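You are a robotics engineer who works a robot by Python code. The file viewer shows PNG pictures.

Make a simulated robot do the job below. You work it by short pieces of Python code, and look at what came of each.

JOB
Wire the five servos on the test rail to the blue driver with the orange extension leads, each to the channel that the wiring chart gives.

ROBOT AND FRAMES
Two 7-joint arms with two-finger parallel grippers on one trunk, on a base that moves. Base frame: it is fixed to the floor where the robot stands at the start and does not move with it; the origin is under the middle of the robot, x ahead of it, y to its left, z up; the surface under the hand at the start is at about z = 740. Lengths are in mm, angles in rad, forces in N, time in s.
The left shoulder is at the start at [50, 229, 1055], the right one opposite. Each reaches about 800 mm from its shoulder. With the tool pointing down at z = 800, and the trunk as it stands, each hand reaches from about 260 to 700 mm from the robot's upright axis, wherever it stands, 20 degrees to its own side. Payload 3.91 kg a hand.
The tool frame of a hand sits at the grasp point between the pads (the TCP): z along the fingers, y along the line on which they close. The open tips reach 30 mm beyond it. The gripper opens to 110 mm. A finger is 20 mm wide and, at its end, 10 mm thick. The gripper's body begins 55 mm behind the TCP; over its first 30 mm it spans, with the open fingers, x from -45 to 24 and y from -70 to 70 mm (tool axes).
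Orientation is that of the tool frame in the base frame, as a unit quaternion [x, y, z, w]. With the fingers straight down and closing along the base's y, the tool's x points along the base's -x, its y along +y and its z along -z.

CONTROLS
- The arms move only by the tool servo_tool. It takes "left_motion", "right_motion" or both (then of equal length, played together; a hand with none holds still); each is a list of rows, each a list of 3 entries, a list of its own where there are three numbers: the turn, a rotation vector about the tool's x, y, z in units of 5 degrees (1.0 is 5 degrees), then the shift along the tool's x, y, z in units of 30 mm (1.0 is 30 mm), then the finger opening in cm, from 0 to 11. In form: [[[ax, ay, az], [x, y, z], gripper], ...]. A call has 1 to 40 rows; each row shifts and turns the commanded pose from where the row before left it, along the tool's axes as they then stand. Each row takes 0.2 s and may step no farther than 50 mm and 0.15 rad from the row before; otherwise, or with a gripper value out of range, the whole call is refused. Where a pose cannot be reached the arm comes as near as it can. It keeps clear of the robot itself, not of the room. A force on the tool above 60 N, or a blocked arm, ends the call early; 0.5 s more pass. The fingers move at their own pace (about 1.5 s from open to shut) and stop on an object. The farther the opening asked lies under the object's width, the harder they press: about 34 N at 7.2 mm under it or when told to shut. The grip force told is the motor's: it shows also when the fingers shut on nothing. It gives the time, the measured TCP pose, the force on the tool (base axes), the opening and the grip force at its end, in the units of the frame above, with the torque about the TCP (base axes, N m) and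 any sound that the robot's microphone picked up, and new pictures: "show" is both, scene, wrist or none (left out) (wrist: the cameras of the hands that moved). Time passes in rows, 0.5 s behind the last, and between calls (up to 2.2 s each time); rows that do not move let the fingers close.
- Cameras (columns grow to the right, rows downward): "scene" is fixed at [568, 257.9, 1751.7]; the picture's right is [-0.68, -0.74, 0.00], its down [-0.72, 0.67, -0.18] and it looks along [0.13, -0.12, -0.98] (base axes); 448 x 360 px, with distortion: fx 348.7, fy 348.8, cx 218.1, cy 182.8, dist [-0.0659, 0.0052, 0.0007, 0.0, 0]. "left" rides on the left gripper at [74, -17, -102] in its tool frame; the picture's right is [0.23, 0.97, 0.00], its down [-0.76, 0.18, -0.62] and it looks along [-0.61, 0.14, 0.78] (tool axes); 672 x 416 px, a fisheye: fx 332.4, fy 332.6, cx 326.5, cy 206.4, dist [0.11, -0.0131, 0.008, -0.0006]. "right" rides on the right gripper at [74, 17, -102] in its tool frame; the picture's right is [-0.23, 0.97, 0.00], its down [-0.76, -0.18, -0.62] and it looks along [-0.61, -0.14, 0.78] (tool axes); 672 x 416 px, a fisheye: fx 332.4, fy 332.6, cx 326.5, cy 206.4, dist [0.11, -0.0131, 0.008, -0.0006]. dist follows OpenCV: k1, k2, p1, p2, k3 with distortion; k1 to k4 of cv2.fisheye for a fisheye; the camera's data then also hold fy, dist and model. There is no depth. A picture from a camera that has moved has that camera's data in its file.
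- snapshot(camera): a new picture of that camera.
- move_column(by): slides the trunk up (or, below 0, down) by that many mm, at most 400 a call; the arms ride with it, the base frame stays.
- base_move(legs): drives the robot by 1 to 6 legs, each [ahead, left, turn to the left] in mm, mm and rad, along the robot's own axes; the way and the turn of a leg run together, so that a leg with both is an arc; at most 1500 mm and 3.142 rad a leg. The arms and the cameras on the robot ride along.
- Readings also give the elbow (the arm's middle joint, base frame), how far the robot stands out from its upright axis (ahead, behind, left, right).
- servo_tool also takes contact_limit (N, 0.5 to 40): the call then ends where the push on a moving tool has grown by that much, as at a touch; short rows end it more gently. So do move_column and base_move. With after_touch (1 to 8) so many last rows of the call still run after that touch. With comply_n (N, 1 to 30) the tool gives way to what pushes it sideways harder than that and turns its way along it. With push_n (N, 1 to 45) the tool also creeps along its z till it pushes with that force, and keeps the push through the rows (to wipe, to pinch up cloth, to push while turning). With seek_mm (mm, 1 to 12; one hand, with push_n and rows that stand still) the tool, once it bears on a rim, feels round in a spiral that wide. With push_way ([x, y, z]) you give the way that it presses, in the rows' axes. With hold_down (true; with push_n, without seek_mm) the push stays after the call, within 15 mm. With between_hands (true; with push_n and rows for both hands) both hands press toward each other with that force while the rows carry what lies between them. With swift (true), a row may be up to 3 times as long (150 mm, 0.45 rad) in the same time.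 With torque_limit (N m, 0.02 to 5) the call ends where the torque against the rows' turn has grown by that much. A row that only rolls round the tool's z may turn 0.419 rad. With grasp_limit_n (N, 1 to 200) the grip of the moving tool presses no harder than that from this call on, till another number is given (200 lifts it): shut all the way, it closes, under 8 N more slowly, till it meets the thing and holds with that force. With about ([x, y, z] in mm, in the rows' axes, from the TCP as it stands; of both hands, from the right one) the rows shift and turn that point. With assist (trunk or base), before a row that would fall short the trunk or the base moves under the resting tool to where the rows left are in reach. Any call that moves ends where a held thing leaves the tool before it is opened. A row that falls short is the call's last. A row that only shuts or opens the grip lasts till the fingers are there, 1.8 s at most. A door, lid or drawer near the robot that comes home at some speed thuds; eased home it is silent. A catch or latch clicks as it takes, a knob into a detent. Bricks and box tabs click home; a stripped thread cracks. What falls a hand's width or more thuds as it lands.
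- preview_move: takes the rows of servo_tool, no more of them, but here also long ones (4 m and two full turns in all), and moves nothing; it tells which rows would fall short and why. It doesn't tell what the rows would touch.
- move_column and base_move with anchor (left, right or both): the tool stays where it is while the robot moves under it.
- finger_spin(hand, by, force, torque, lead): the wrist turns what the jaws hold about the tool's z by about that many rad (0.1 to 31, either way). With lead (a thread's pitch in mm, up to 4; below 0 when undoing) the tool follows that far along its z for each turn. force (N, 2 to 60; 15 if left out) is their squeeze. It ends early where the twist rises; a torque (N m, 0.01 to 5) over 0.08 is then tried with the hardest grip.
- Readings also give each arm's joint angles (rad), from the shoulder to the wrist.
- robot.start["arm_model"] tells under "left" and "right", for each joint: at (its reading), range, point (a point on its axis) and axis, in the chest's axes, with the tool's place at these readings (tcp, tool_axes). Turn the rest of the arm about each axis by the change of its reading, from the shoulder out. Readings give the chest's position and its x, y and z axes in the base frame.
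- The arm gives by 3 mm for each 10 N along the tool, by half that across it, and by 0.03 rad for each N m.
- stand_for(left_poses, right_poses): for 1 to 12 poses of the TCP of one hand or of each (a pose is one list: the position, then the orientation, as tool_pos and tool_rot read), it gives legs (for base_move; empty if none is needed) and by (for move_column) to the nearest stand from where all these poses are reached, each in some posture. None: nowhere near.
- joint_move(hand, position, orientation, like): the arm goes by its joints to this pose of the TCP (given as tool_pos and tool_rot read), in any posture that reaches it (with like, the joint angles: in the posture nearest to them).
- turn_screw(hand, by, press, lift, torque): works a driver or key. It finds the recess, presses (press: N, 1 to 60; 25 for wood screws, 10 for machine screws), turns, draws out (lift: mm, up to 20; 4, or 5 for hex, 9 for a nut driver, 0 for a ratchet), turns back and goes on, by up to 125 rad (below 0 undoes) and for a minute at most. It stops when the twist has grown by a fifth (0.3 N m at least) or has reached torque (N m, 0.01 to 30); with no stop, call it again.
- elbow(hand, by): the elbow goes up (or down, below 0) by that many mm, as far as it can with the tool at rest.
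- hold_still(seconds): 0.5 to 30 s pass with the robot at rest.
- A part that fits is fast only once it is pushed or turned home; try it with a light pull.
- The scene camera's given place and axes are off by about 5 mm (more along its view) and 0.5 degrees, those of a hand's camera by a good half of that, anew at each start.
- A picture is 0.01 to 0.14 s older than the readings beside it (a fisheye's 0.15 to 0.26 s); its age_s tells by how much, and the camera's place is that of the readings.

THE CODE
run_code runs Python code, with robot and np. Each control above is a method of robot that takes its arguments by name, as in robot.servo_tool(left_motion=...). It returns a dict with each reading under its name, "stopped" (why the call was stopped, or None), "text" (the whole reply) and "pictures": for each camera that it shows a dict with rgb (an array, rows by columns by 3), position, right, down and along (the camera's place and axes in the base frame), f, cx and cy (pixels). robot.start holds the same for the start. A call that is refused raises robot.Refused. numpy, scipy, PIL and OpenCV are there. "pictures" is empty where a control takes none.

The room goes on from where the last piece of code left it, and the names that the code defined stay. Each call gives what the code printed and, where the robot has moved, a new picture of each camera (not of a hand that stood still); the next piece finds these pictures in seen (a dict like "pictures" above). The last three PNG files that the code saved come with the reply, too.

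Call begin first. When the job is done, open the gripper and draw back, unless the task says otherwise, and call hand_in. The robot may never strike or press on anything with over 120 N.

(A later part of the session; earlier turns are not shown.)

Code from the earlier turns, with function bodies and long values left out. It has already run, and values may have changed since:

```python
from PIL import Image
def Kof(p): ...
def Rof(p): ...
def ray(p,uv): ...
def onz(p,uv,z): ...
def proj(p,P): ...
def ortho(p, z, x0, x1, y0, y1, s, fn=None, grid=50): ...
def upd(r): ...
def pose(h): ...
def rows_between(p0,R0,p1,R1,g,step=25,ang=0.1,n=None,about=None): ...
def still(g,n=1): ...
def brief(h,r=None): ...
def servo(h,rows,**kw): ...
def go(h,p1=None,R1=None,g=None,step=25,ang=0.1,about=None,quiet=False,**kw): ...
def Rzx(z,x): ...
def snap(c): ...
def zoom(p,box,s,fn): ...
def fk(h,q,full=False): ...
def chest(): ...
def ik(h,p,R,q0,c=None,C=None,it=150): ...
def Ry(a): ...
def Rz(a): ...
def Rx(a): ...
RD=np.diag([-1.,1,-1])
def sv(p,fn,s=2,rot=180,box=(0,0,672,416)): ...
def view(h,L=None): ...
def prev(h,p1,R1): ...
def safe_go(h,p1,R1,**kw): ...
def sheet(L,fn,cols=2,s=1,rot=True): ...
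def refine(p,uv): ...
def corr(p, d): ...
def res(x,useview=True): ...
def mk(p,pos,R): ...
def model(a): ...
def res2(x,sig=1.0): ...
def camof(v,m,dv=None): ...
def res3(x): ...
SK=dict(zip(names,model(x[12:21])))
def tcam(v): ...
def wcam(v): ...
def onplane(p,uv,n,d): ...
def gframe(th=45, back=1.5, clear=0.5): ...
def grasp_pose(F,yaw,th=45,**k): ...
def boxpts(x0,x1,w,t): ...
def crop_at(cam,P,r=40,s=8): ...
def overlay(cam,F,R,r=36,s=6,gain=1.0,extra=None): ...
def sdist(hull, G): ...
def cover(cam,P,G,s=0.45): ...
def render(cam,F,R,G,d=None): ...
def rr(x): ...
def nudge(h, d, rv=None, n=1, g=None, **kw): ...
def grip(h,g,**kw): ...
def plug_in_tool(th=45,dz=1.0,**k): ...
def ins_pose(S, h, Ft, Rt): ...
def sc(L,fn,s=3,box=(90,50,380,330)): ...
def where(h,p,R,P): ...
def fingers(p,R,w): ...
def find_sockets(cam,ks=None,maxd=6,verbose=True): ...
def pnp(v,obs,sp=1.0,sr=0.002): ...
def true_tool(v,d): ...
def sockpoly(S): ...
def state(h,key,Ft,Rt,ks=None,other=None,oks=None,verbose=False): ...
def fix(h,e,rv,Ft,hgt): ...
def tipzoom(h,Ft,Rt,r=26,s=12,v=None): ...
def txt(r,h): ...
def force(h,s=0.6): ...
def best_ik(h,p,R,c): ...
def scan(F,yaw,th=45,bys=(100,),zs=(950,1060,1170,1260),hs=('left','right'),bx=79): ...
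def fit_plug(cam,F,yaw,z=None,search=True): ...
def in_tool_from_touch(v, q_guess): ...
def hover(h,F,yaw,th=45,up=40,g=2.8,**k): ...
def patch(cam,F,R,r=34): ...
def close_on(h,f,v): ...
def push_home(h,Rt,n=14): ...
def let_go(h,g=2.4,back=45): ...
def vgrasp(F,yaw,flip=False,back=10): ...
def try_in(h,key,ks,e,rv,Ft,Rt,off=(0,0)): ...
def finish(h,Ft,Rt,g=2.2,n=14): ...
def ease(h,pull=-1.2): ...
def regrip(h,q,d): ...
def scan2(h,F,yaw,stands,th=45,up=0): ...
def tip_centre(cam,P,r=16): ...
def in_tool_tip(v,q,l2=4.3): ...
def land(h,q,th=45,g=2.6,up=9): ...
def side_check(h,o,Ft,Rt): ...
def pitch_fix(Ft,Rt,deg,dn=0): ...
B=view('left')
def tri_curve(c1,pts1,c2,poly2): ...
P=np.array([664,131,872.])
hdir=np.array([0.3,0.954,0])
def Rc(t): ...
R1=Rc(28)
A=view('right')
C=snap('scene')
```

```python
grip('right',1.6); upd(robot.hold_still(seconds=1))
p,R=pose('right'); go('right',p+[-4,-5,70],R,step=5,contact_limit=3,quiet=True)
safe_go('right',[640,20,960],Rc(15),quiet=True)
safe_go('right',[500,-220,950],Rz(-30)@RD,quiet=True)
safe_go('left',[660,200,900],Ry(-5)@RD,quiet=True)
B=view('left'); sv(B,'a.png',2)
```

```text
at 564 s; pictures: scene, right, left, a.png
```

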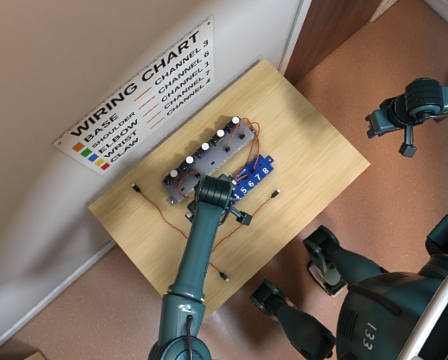

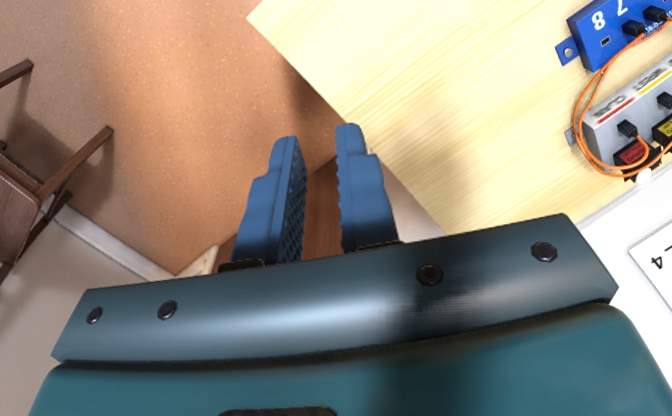

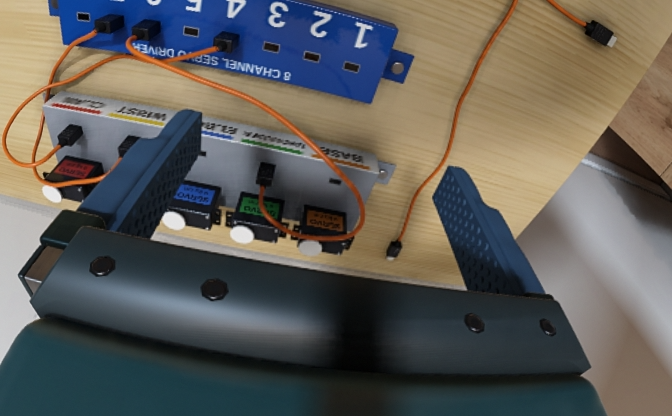

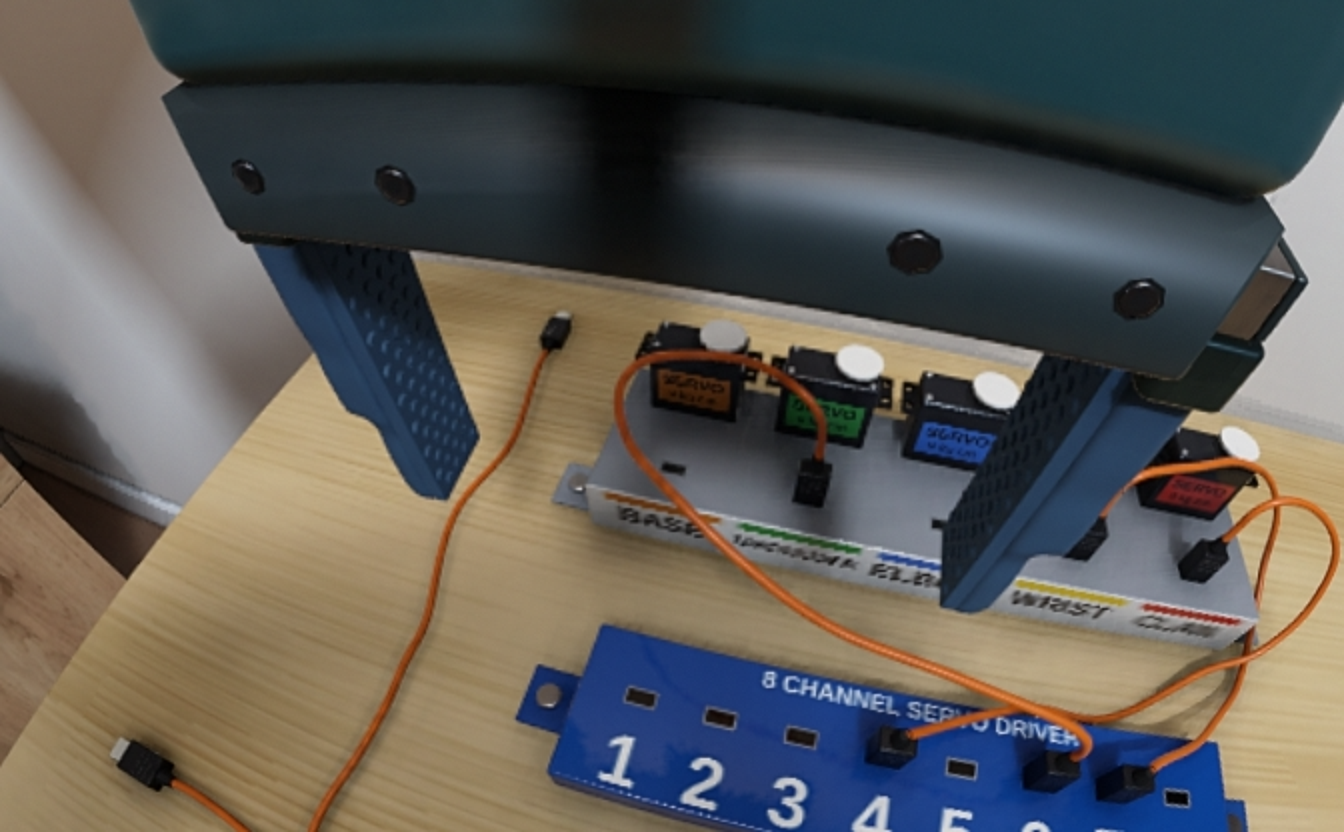

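```python
print(onz(wcam(B),[(393,252)],744))
safe_go('left',[700,330,930],Rz(90)@RD,g=2.8,quiet=True)
gp,gR=grasp_pose([868,324],0,back=2.5)
safe_go('left',[740,330,920],Rz(170)@Ry(20)@RD,quiet=True)
print(prev('left',gp,gR))
safe_go('left',gp+[-20,0,90],gR,quiet=True)
v=view('left'); ortho(wcam(v),744,780,920,260,400,6,'b.png',grid=20)
```

```text
[861.39 324.39 744.  ]
every row is in reach
at 573 s; pictures: scene, left, b.png
```

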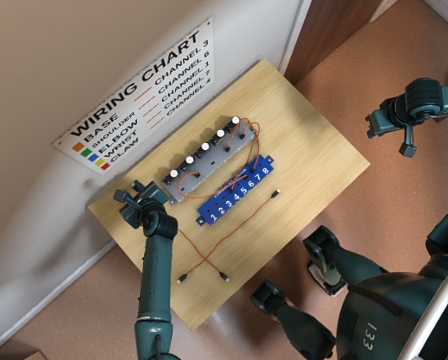

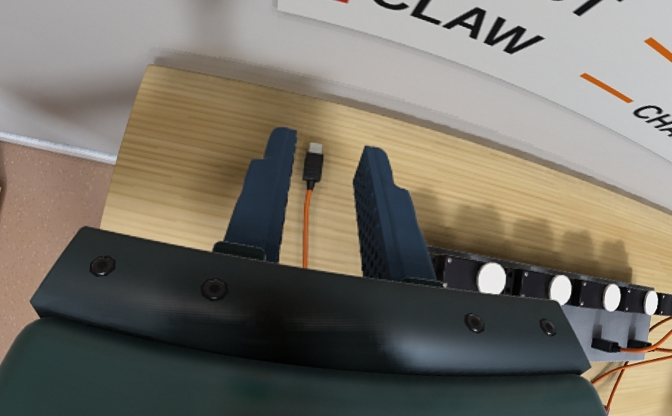

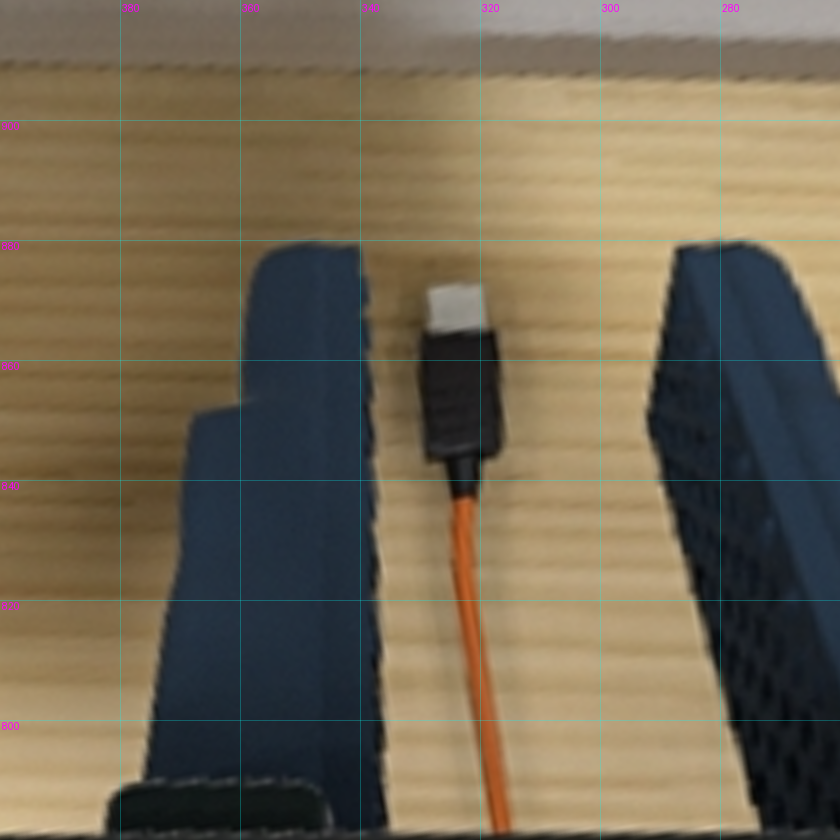

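```python
q=np.array([864.5,324.5,-7.]); gp,gR=grasp_pose(q[:2],q[2],back=2.5)
go('left',gp+[0,0,45],gR,step=8,quiet=True,contact_limit=4)
r=go('left',gp+[0,0,10],gR,step=3,contact_limit=3.5,quiet=True)
if not r['stopped']:
    f,q,V0c=land('left',q)
    Ft,Rt=close_on('left',f,V0c); print(Ft)
```

```text
plug [865.73 323.59 745.8 ] 241.375 was [864.5 324.5  -7. ]
STOPPED stopped in row 11 (left hand): the force on the tool changed by as much as was asked; the commanded pose now lies on the row's line, as far along as the tool got
corner z 739.76 in tool [ 4.22 -0.69 38.32] 249.3125 off [-0.71  0.69  0.07]
left t 585.3 p [835.5 327.9 769. ] z [ 0.7  -0.09 -0.71] x [ 0.7  -0.09  0.71] F [0.3, 1.2, 0.7] w 11.8 34.1 q [1.553, 0.487, -2.157, 1.15, -2.169, 0.436, 1.141] stop None
[ 4.01  0.   38.82]
at 586 s; pictures: scene, left, a.png, b.png
```

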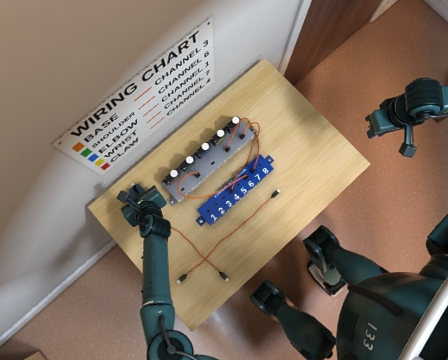

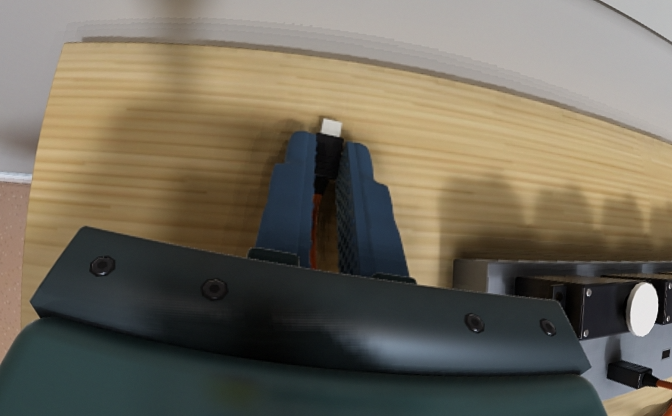

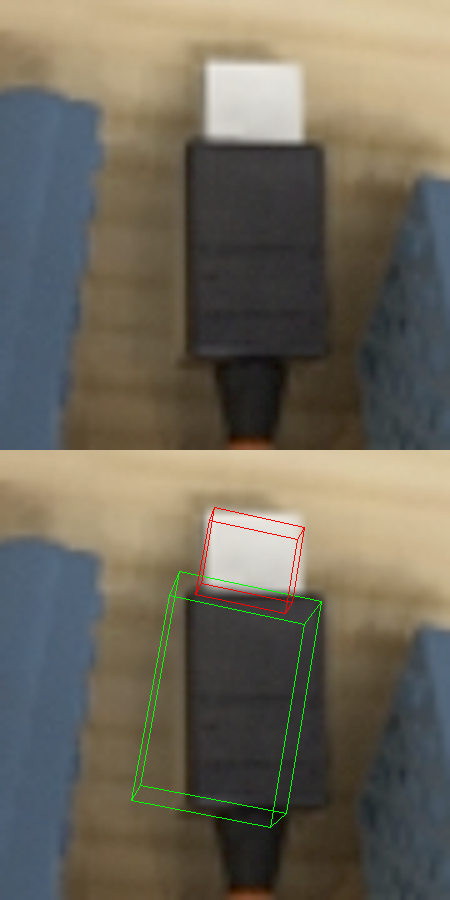

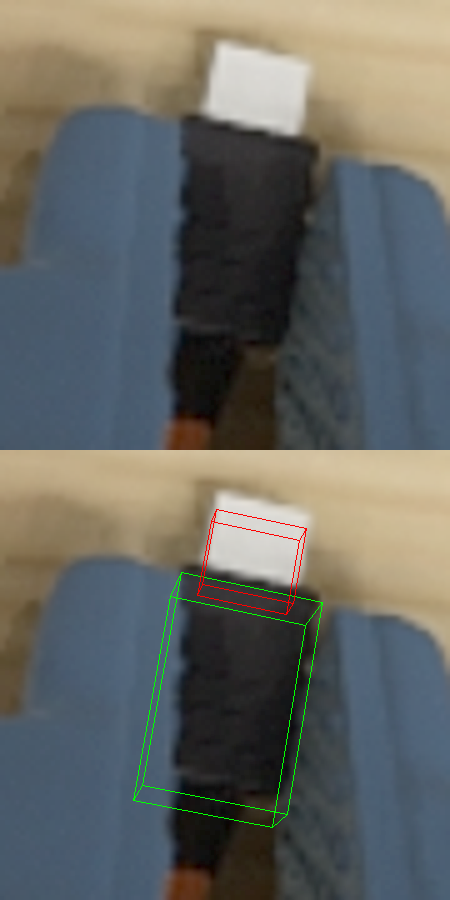

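```python
grip('left',2.0); nudge('left',[0,0,2],n=2); nudge('left',[0,0,-6],n=8,contact_limit=2.5)
V0c=view('left'); f,ar=in_tool_tip(V0c,q); print(f,ar)
sheet([overlay(tcam(V0c),f,plug_in_tool()[1],r=45,s=5)],'a.png',cols=1)
Ft,Rt=close_on('left',f,V0c); print(Ft)
```

```text
STOPPED stopped in row 8 (left hand): the force on the tool changed by as much as was asked; the commanded pose now lies on the row's line, as far along as the tool got
[ 4.93 -0.63 39.13] 258.625
left t 591.2 p [834.7 327.7 769.1] z [ 0.7  -0.09 -0.71] x [ 0.7  -0.09  0.71] F [-0.5, 0.0, 0.1] w 12.1 33.8 q [1.552, 0.489, -2.154, 1.15, -2.171, 0.436, 1.14] stop None
[ 4.72  0.   39.63]
at 592 s; pictures: scene, a.png, b.png
```

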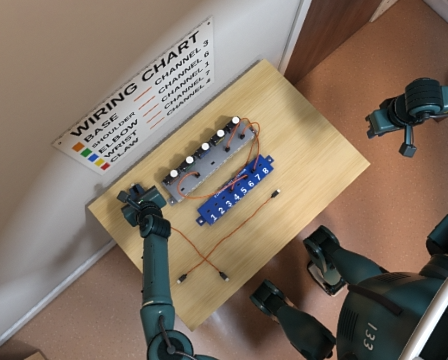

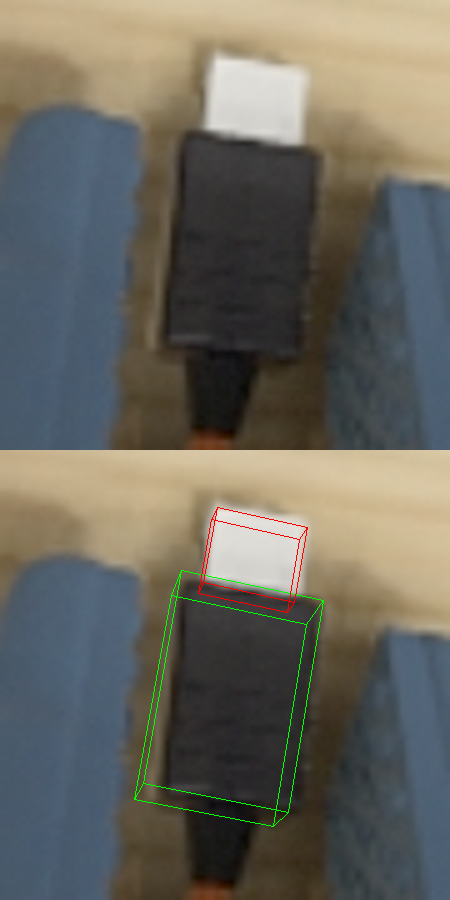

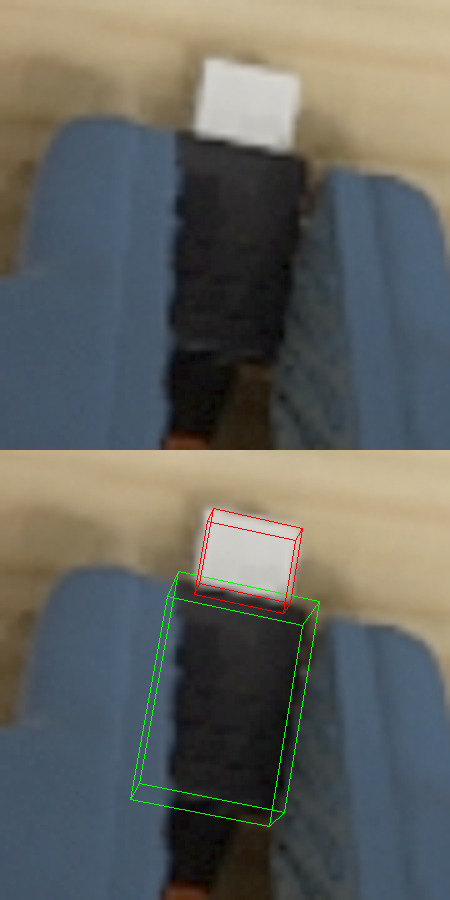

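```python
p,R=pose('left')
go('left',p+[-10,3,30],R,step=6,quiet=True)
go('left',[740,330,860],R,step=12,quiet=True)
ip,iR=ins_pose(SK['r1'],14,Ft,Rt)
safe_go('left',[705,305,885],R@Rz(90),step=10,ang=0.08)
safe_go('left',[700,270,880],iR,step=10,ang=0.08)
safe_go('left',ip+[-15,5,55],iR,step=8,quiet=True)
B=view('left'); sv(B,'a.png',2); C=snap('scene'); sc([C],'c.png',3.5)
```

```text
left t 600.0 p [706.3 306.2 884.5] z [ 0.7  -0.09 -0.71] x [-0.13 -0.99 -0.  ] F [-0.5, -0.2, -0.9] w 12.1 33.9 q [1.894, 0.799, -2.147, 1.925, -2.32, 0.838, -0.18] stop None
   err [ 1.3  1.2 -0.5] [ 0.06  0.02 -0.03]
left t 604.1 p [698.1 270.  879.5] z [ 0.7  -0.02 -0.71] x [-0.71  0.02 -0.7 ] F [0.0, 0.5, -0.6] w 12.1 33.8 q [1.925, 0.637, -2.19, 1.93, -2.334, 0.949, -1.506] stop None
   err [-1.9  0.  -0.5] [ 0.06  0.18 -0.02]
at 606 s; pictures: scene, left, a.png, c.png
```

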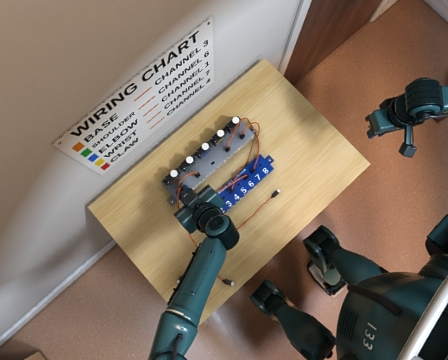

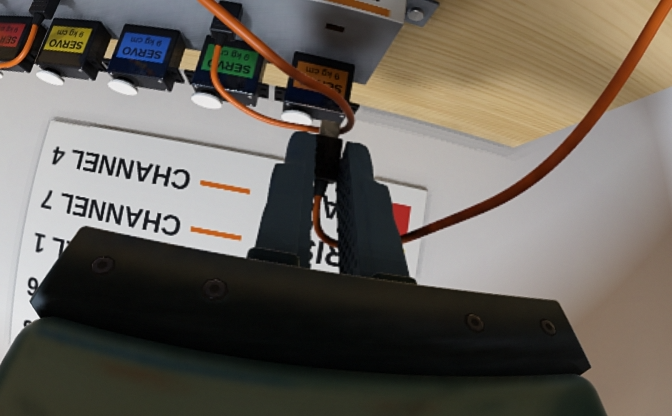

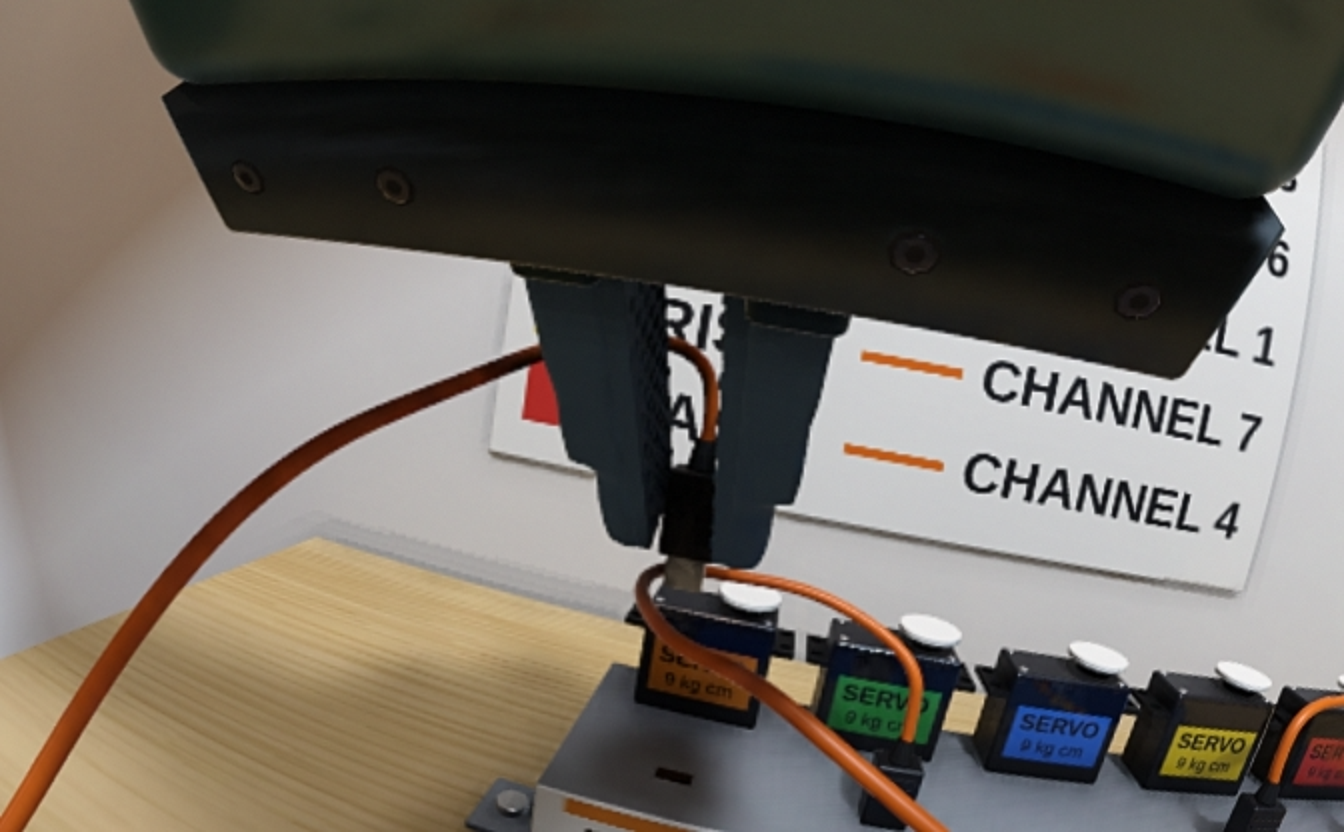

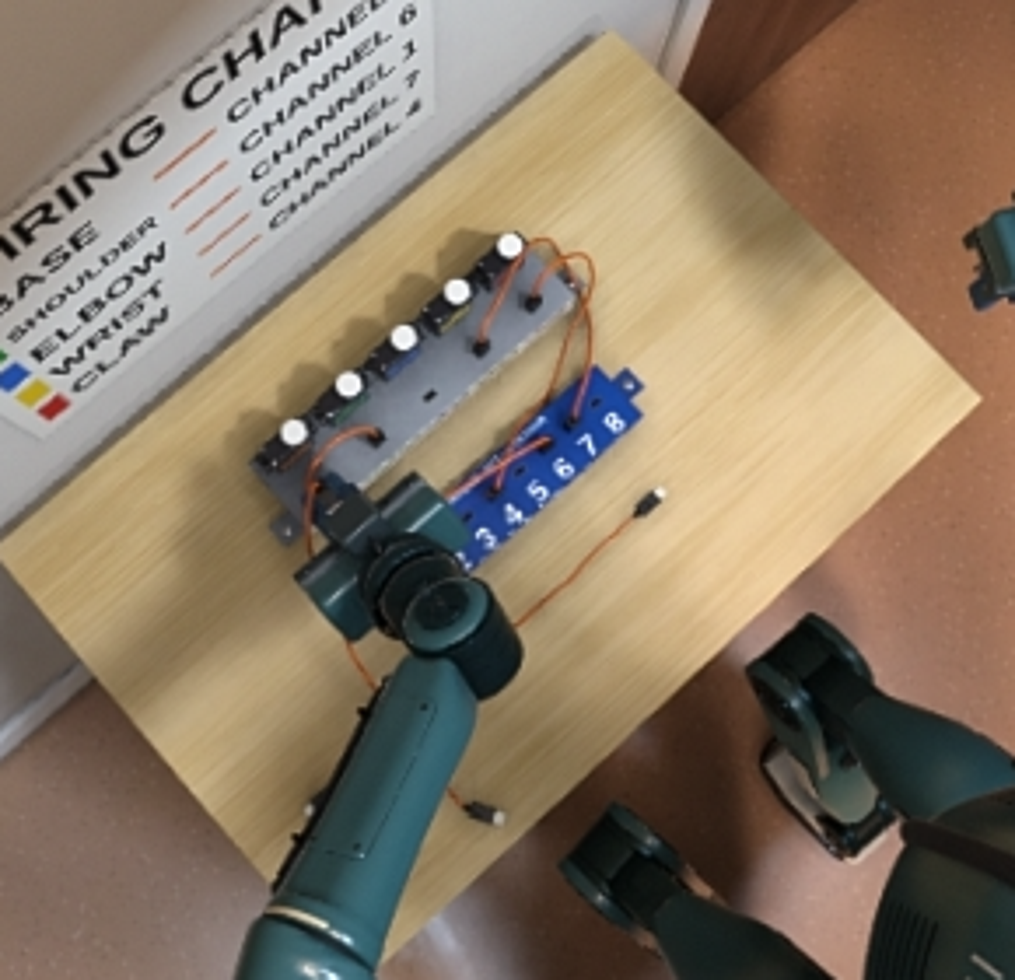

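```python
go('left',ip+[-12,20,68],iR,step=6,quiet=True)
go('left',ip+[-5,65,55],iR,step=8,quiet=True)
go('left',ip+[-2,65,0],iR,step=6,quiet=True,contact_limit=3)
go('left',ip,iR,step=4,contact_limit=3)
e,rv=state('left','r1',Ft,Rt,ks=['r1','r3'],verbose=True)
B=view('left'); sv(B,'b.png',2)
```

```text
left t 615.4 p [732.  225.3 815.6] z [ 0.71 -0.02 -0.71] x [-0.71  0.02 -0.71] F [0.5, 0.6, 0.3] w 12.1 34.1 q [1.696, 0.454, -2.136, 1.689, -2.447, 0.925, -1.447] stop None
   err [ 2.12 -1.28  0.2 ] [-0.11 -0.03 -0.21]
r1 [337.48 108.62] [ 0.01 -0.75] 0.84 True
r3 [101.41  67.32] [-2.05 -0.94] 0.82 True
pnp [ 1.5  0.2 -0.3] [ 0.01 -0.01  0.01] rms 0.013023655744330266
['r1', 'r3'] tip-socket [ 3.64 -1.25  6.32] turn needed [0.05 0.03 0.31]
at 616 s; pictures: scene, left, a.png, b.png
```

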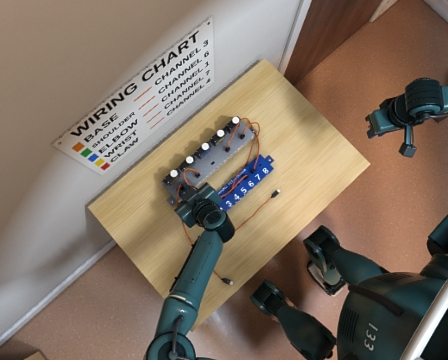

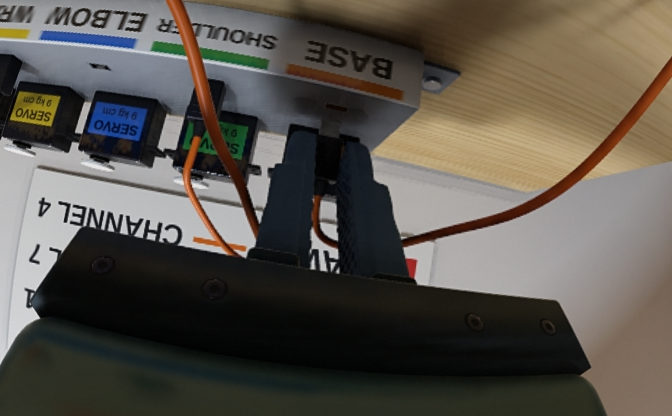

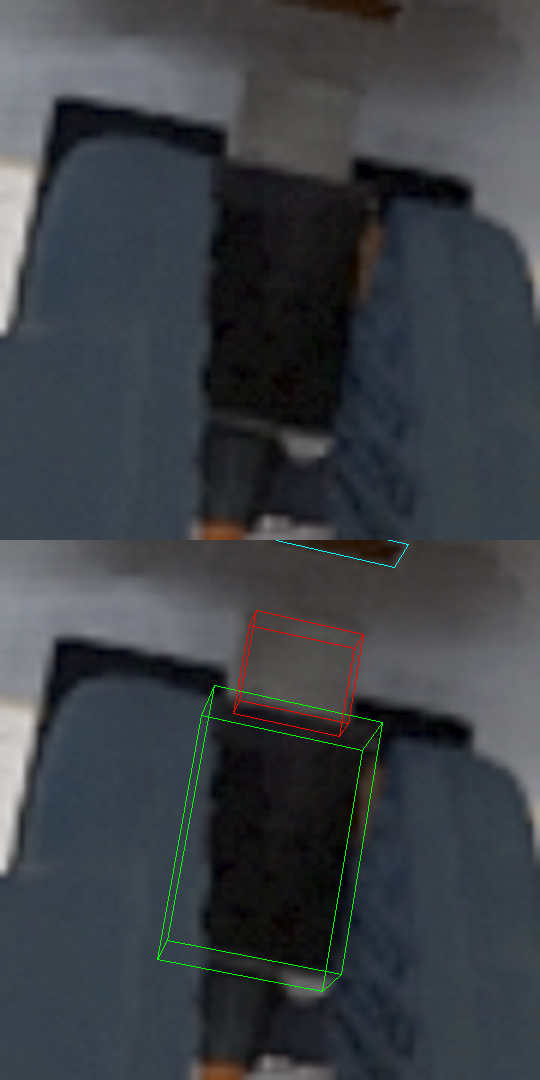

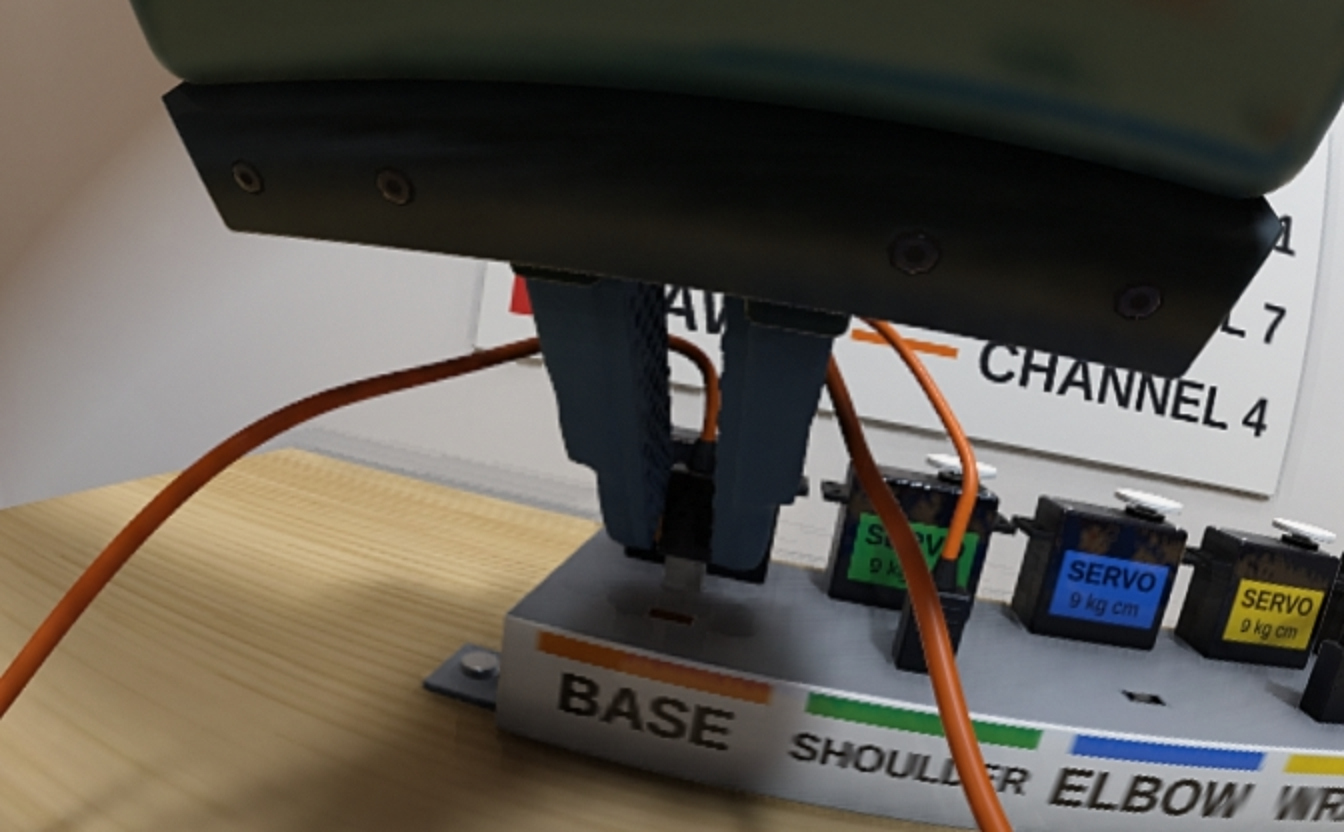

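```python
e,rv=try_in('left','r1',['r1','r3'],e,rv*0.5,Ft,Rt,off=(0,0))
Image.open('a.png').save('c.png')
if e[2]<-1.0: finish('left',Ft,Rt,g=2.0)
```

```text
pnp [ 1.23  0.87 -0.7 ] [ 0.09 -0.   -0.01] rms 0.03590559675444548
['r1', 'r3'] tip-socket [-1.12  0.69  3.02] turn needed [0.01 0.03 0.22]
STOPPED stopped in row 12 (left hand): the force on the tool changed by as much as was asked; the commanded pose now lies on the row's line, as far along as the tool got
[ 1.6  0.3 -4.2]
pnp [ 0.09  0.45 -0.64] [0.01 0.   0.  ] rms 0.006701903450705553
['r3'] tip-socket [ 1.1  -0.   -2.25] turn needed [0.06 0.43 0.32]
heard: snap
stops so far: 1
sank [-1.3  0.1 -7.7] F [-3.1, 1.1, 14.0]
pull [ 3.5 -3.1 -2. ] rose [0.5 0.  0.5]
[0.4 0.8 0.3]
at 636 s; pictures: scene, left, c.png, b.png, a.png
```

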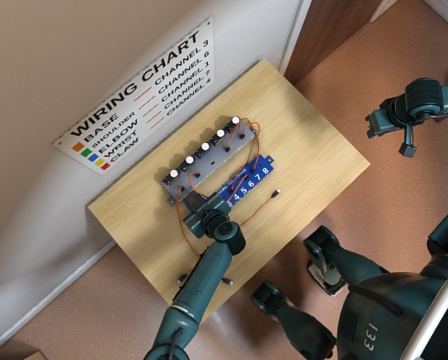

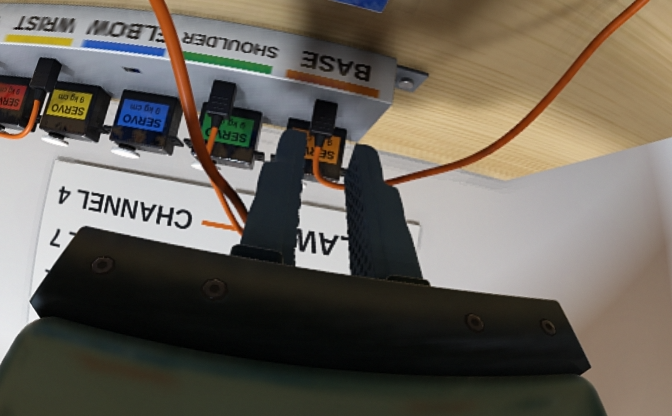

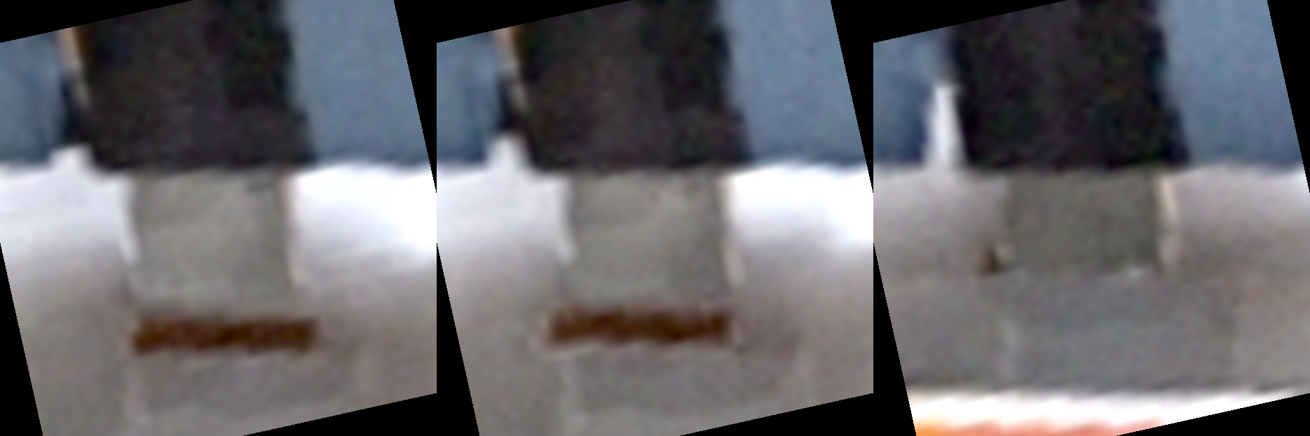

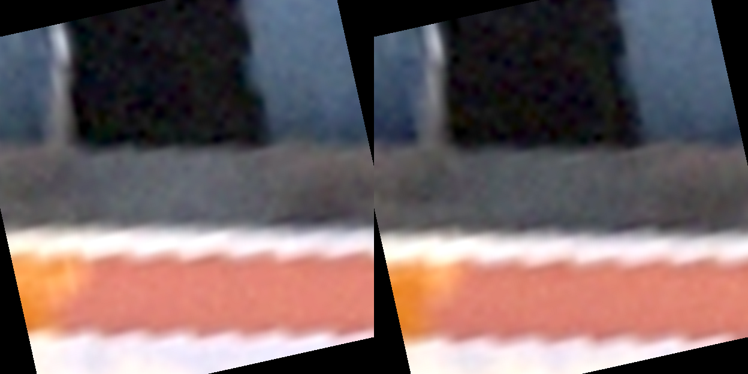

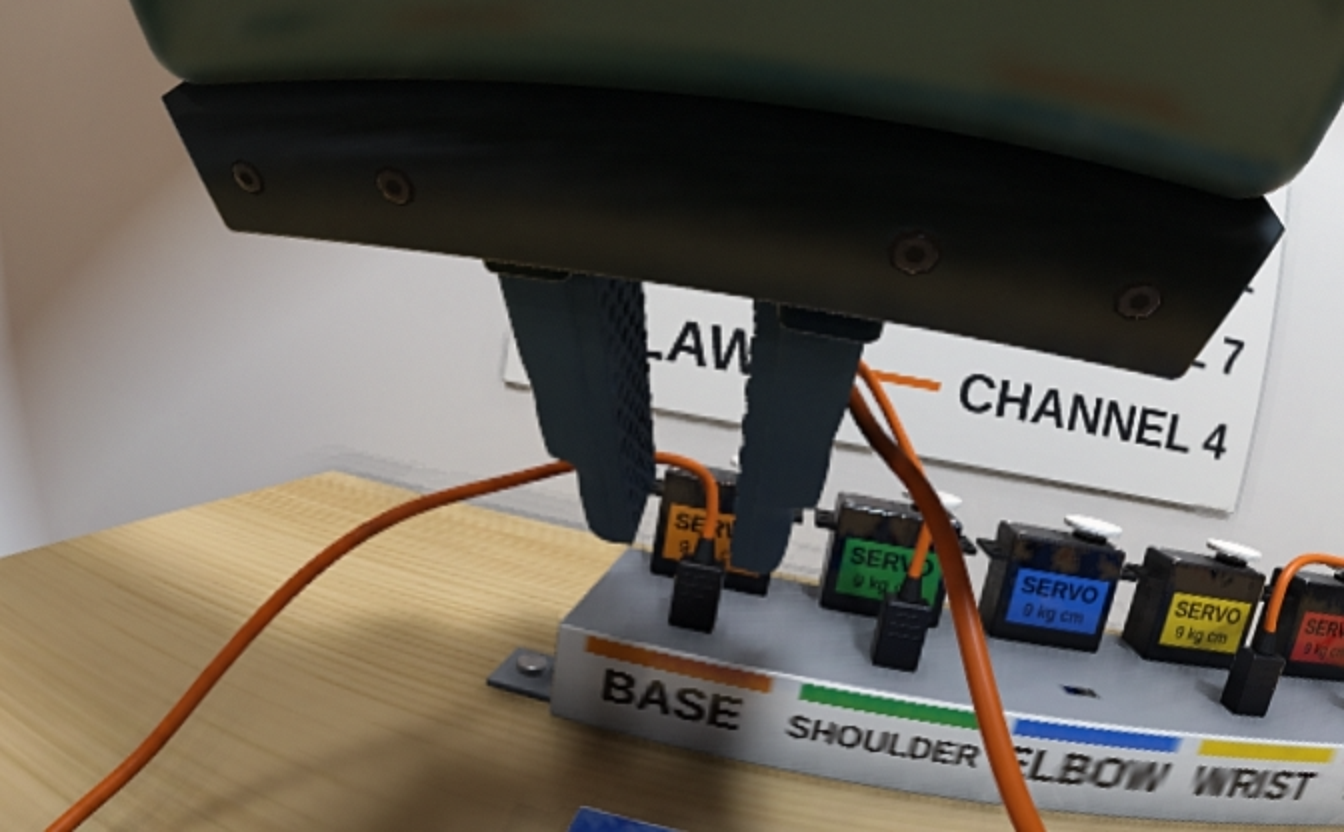

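```python
p,R=pose('left'); go('left',p+[-10,50,45],R,step=6,quiet=True,contact_limit=3)
go('left',p+[-50,80,90],R,step=10,quiet=True)
safe_go('left',[520,300,900],Ry(5)@RD,g=11,quiet=True)
B=view('left'); ortho(wcam(B),744,420,790,100,470,3,'b.png'); C=snap('scene'); sc([C],'c.png',3.5)
```

```text
at 643 s; pictures: scene, left, b.png, c.png
```

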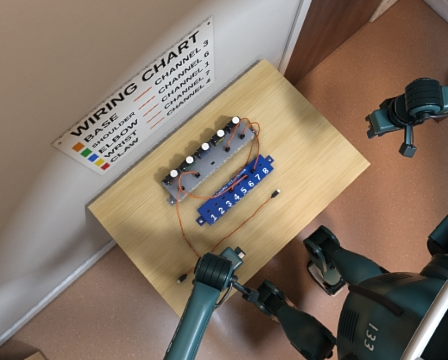

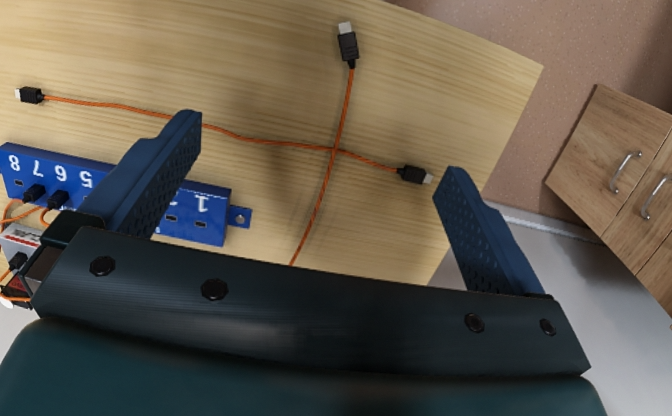

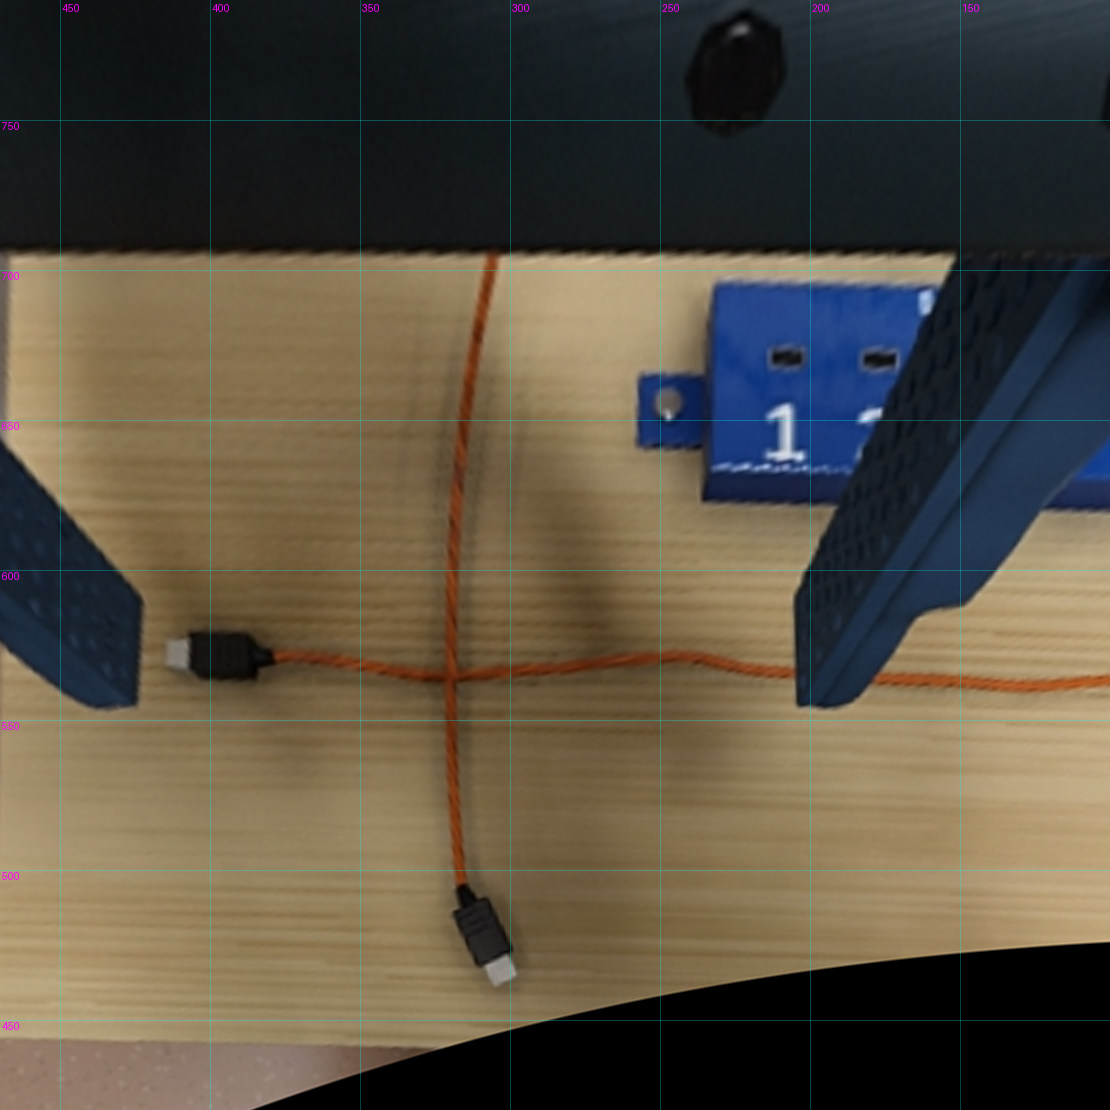

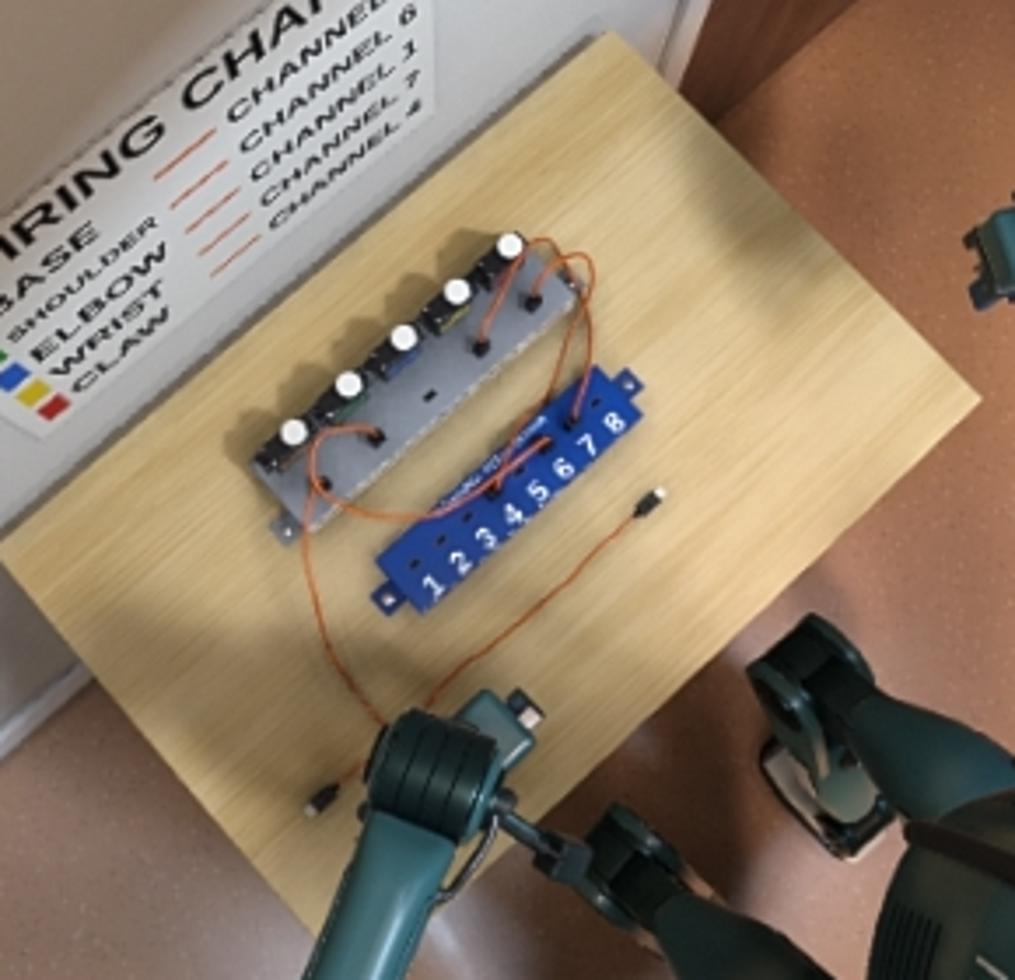

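```python
qS,c=fit_plug(wcam(B),[470,305],-155); print(qS,c)
gp,gR=grasp_pose(qS[:2],qS[2],back=2.5)
print(prev('left',gp,gR))
safe_go('left',gp+[0,0,110],gR,g=2.8,quiet=True)
q=hover('left',qS[:2],qS[2])
```

```text
[ 470.12  304.62 -154.53] 8.733803533399474
every row is in reach
left t 646.8 p [498.4 316.3 811.8] z [-0.64 -0.31 -0.7 ] x [-0.64 -0.3   0.71] F [0.5, 0.0, -0.4] w 27.6 0.0 q [1.698, 0.805, -2.138, 1.656, -0.766, 1.438, -2.129] stop None
   err [ 0.49 -1.56  3.02] [-0.31  0.17  0.16]
plug [ 471.35  305.17 -154.43] 110.9074673546682
at 647 s; pictures: scene, left, a.png
```

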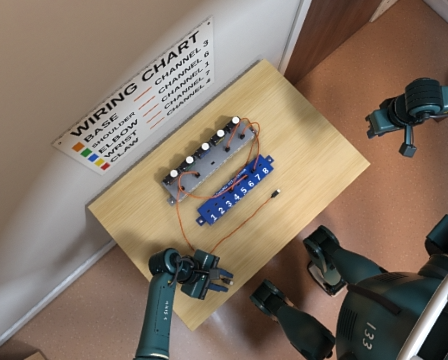

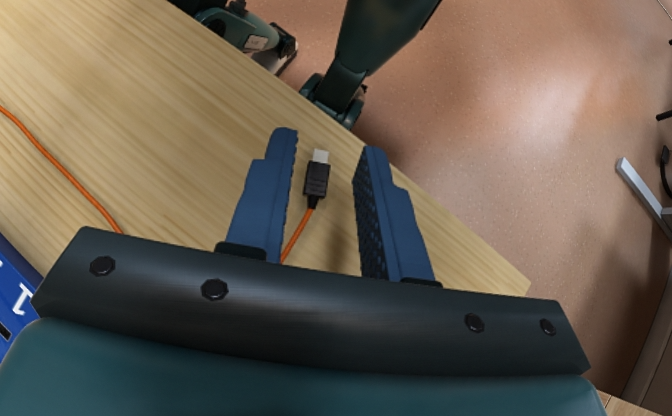

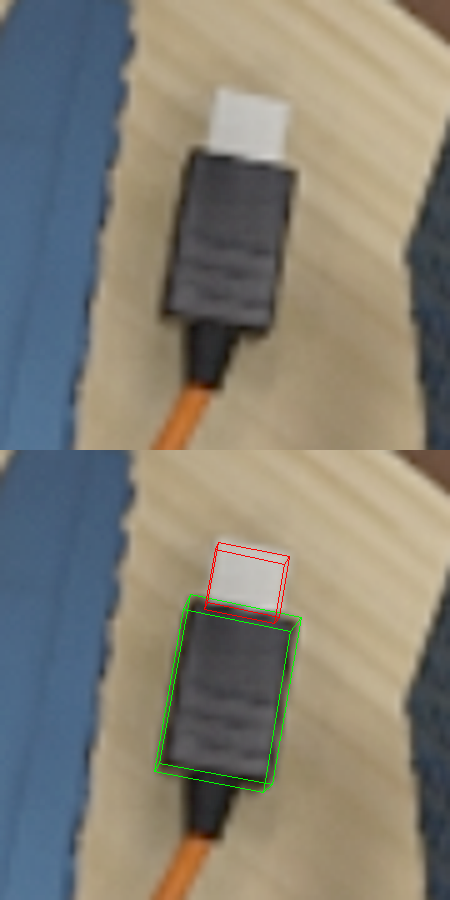

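```python
f,q,V0c=land('left',q)
Ft,Rt=close_on('left',f,V0c); print(Ft)
p,R=pose('left')
go('left',p+[12,0,30],R,step=6,quiet=True)
go('left',[535,300,850],R,step=12,quiet=True)
ip,iR=ins_pose(SK['d3'],14,Ft,Rt)
r=safe_go('left',[530,230,870],iR,step=12,ang=0.07)
B=view('left'); sv(B,'a.png',2); C=snap('scene'); sc([C],'c.png',3.5)
```

```text
plug [469.96 304.18 745.8 ] 236.0 was [ 471.35  305.17 -154.43]
STOPPED stopped in row 7 (left hand): the force on the tool changed by as much as was asked; the commanded pose now lies on the row's line, as far along as the tool got
corner z 739.71 in tool [ 4.78 -0.6  38.97] 259.1875 off [0.15 0.6  0.01]
left t 654.2 p [498.4 318.8 768.1] z [-0.64 -0.3  -0.71] x [-0.64 -0.3   0.71] F [-0.1, 0.2, 0.4] w 11.7 34.1 q [1.597, 0.77, -2.142, 1.59, -0.813, 1.391, -2.18] stop None
[ 4.57  0.   39.47]
left t 662.9 p [529.2 230.8 869. ] z [ 0.71 -0.01 -0.7 ] x [-0.7   0.01 -0.71] F [-1.0, 0.2, 0.5] w 11.7 33.8 q [1.963, 0.511, -2.255, 2.48, -2.501, 1.372, -0.969] stop None
   err [-0.8  0.8 -1. ] [-0.03 -0.15  0.19]
at 663 s; pictures: scene, left, b.png, a.png, c.png
```

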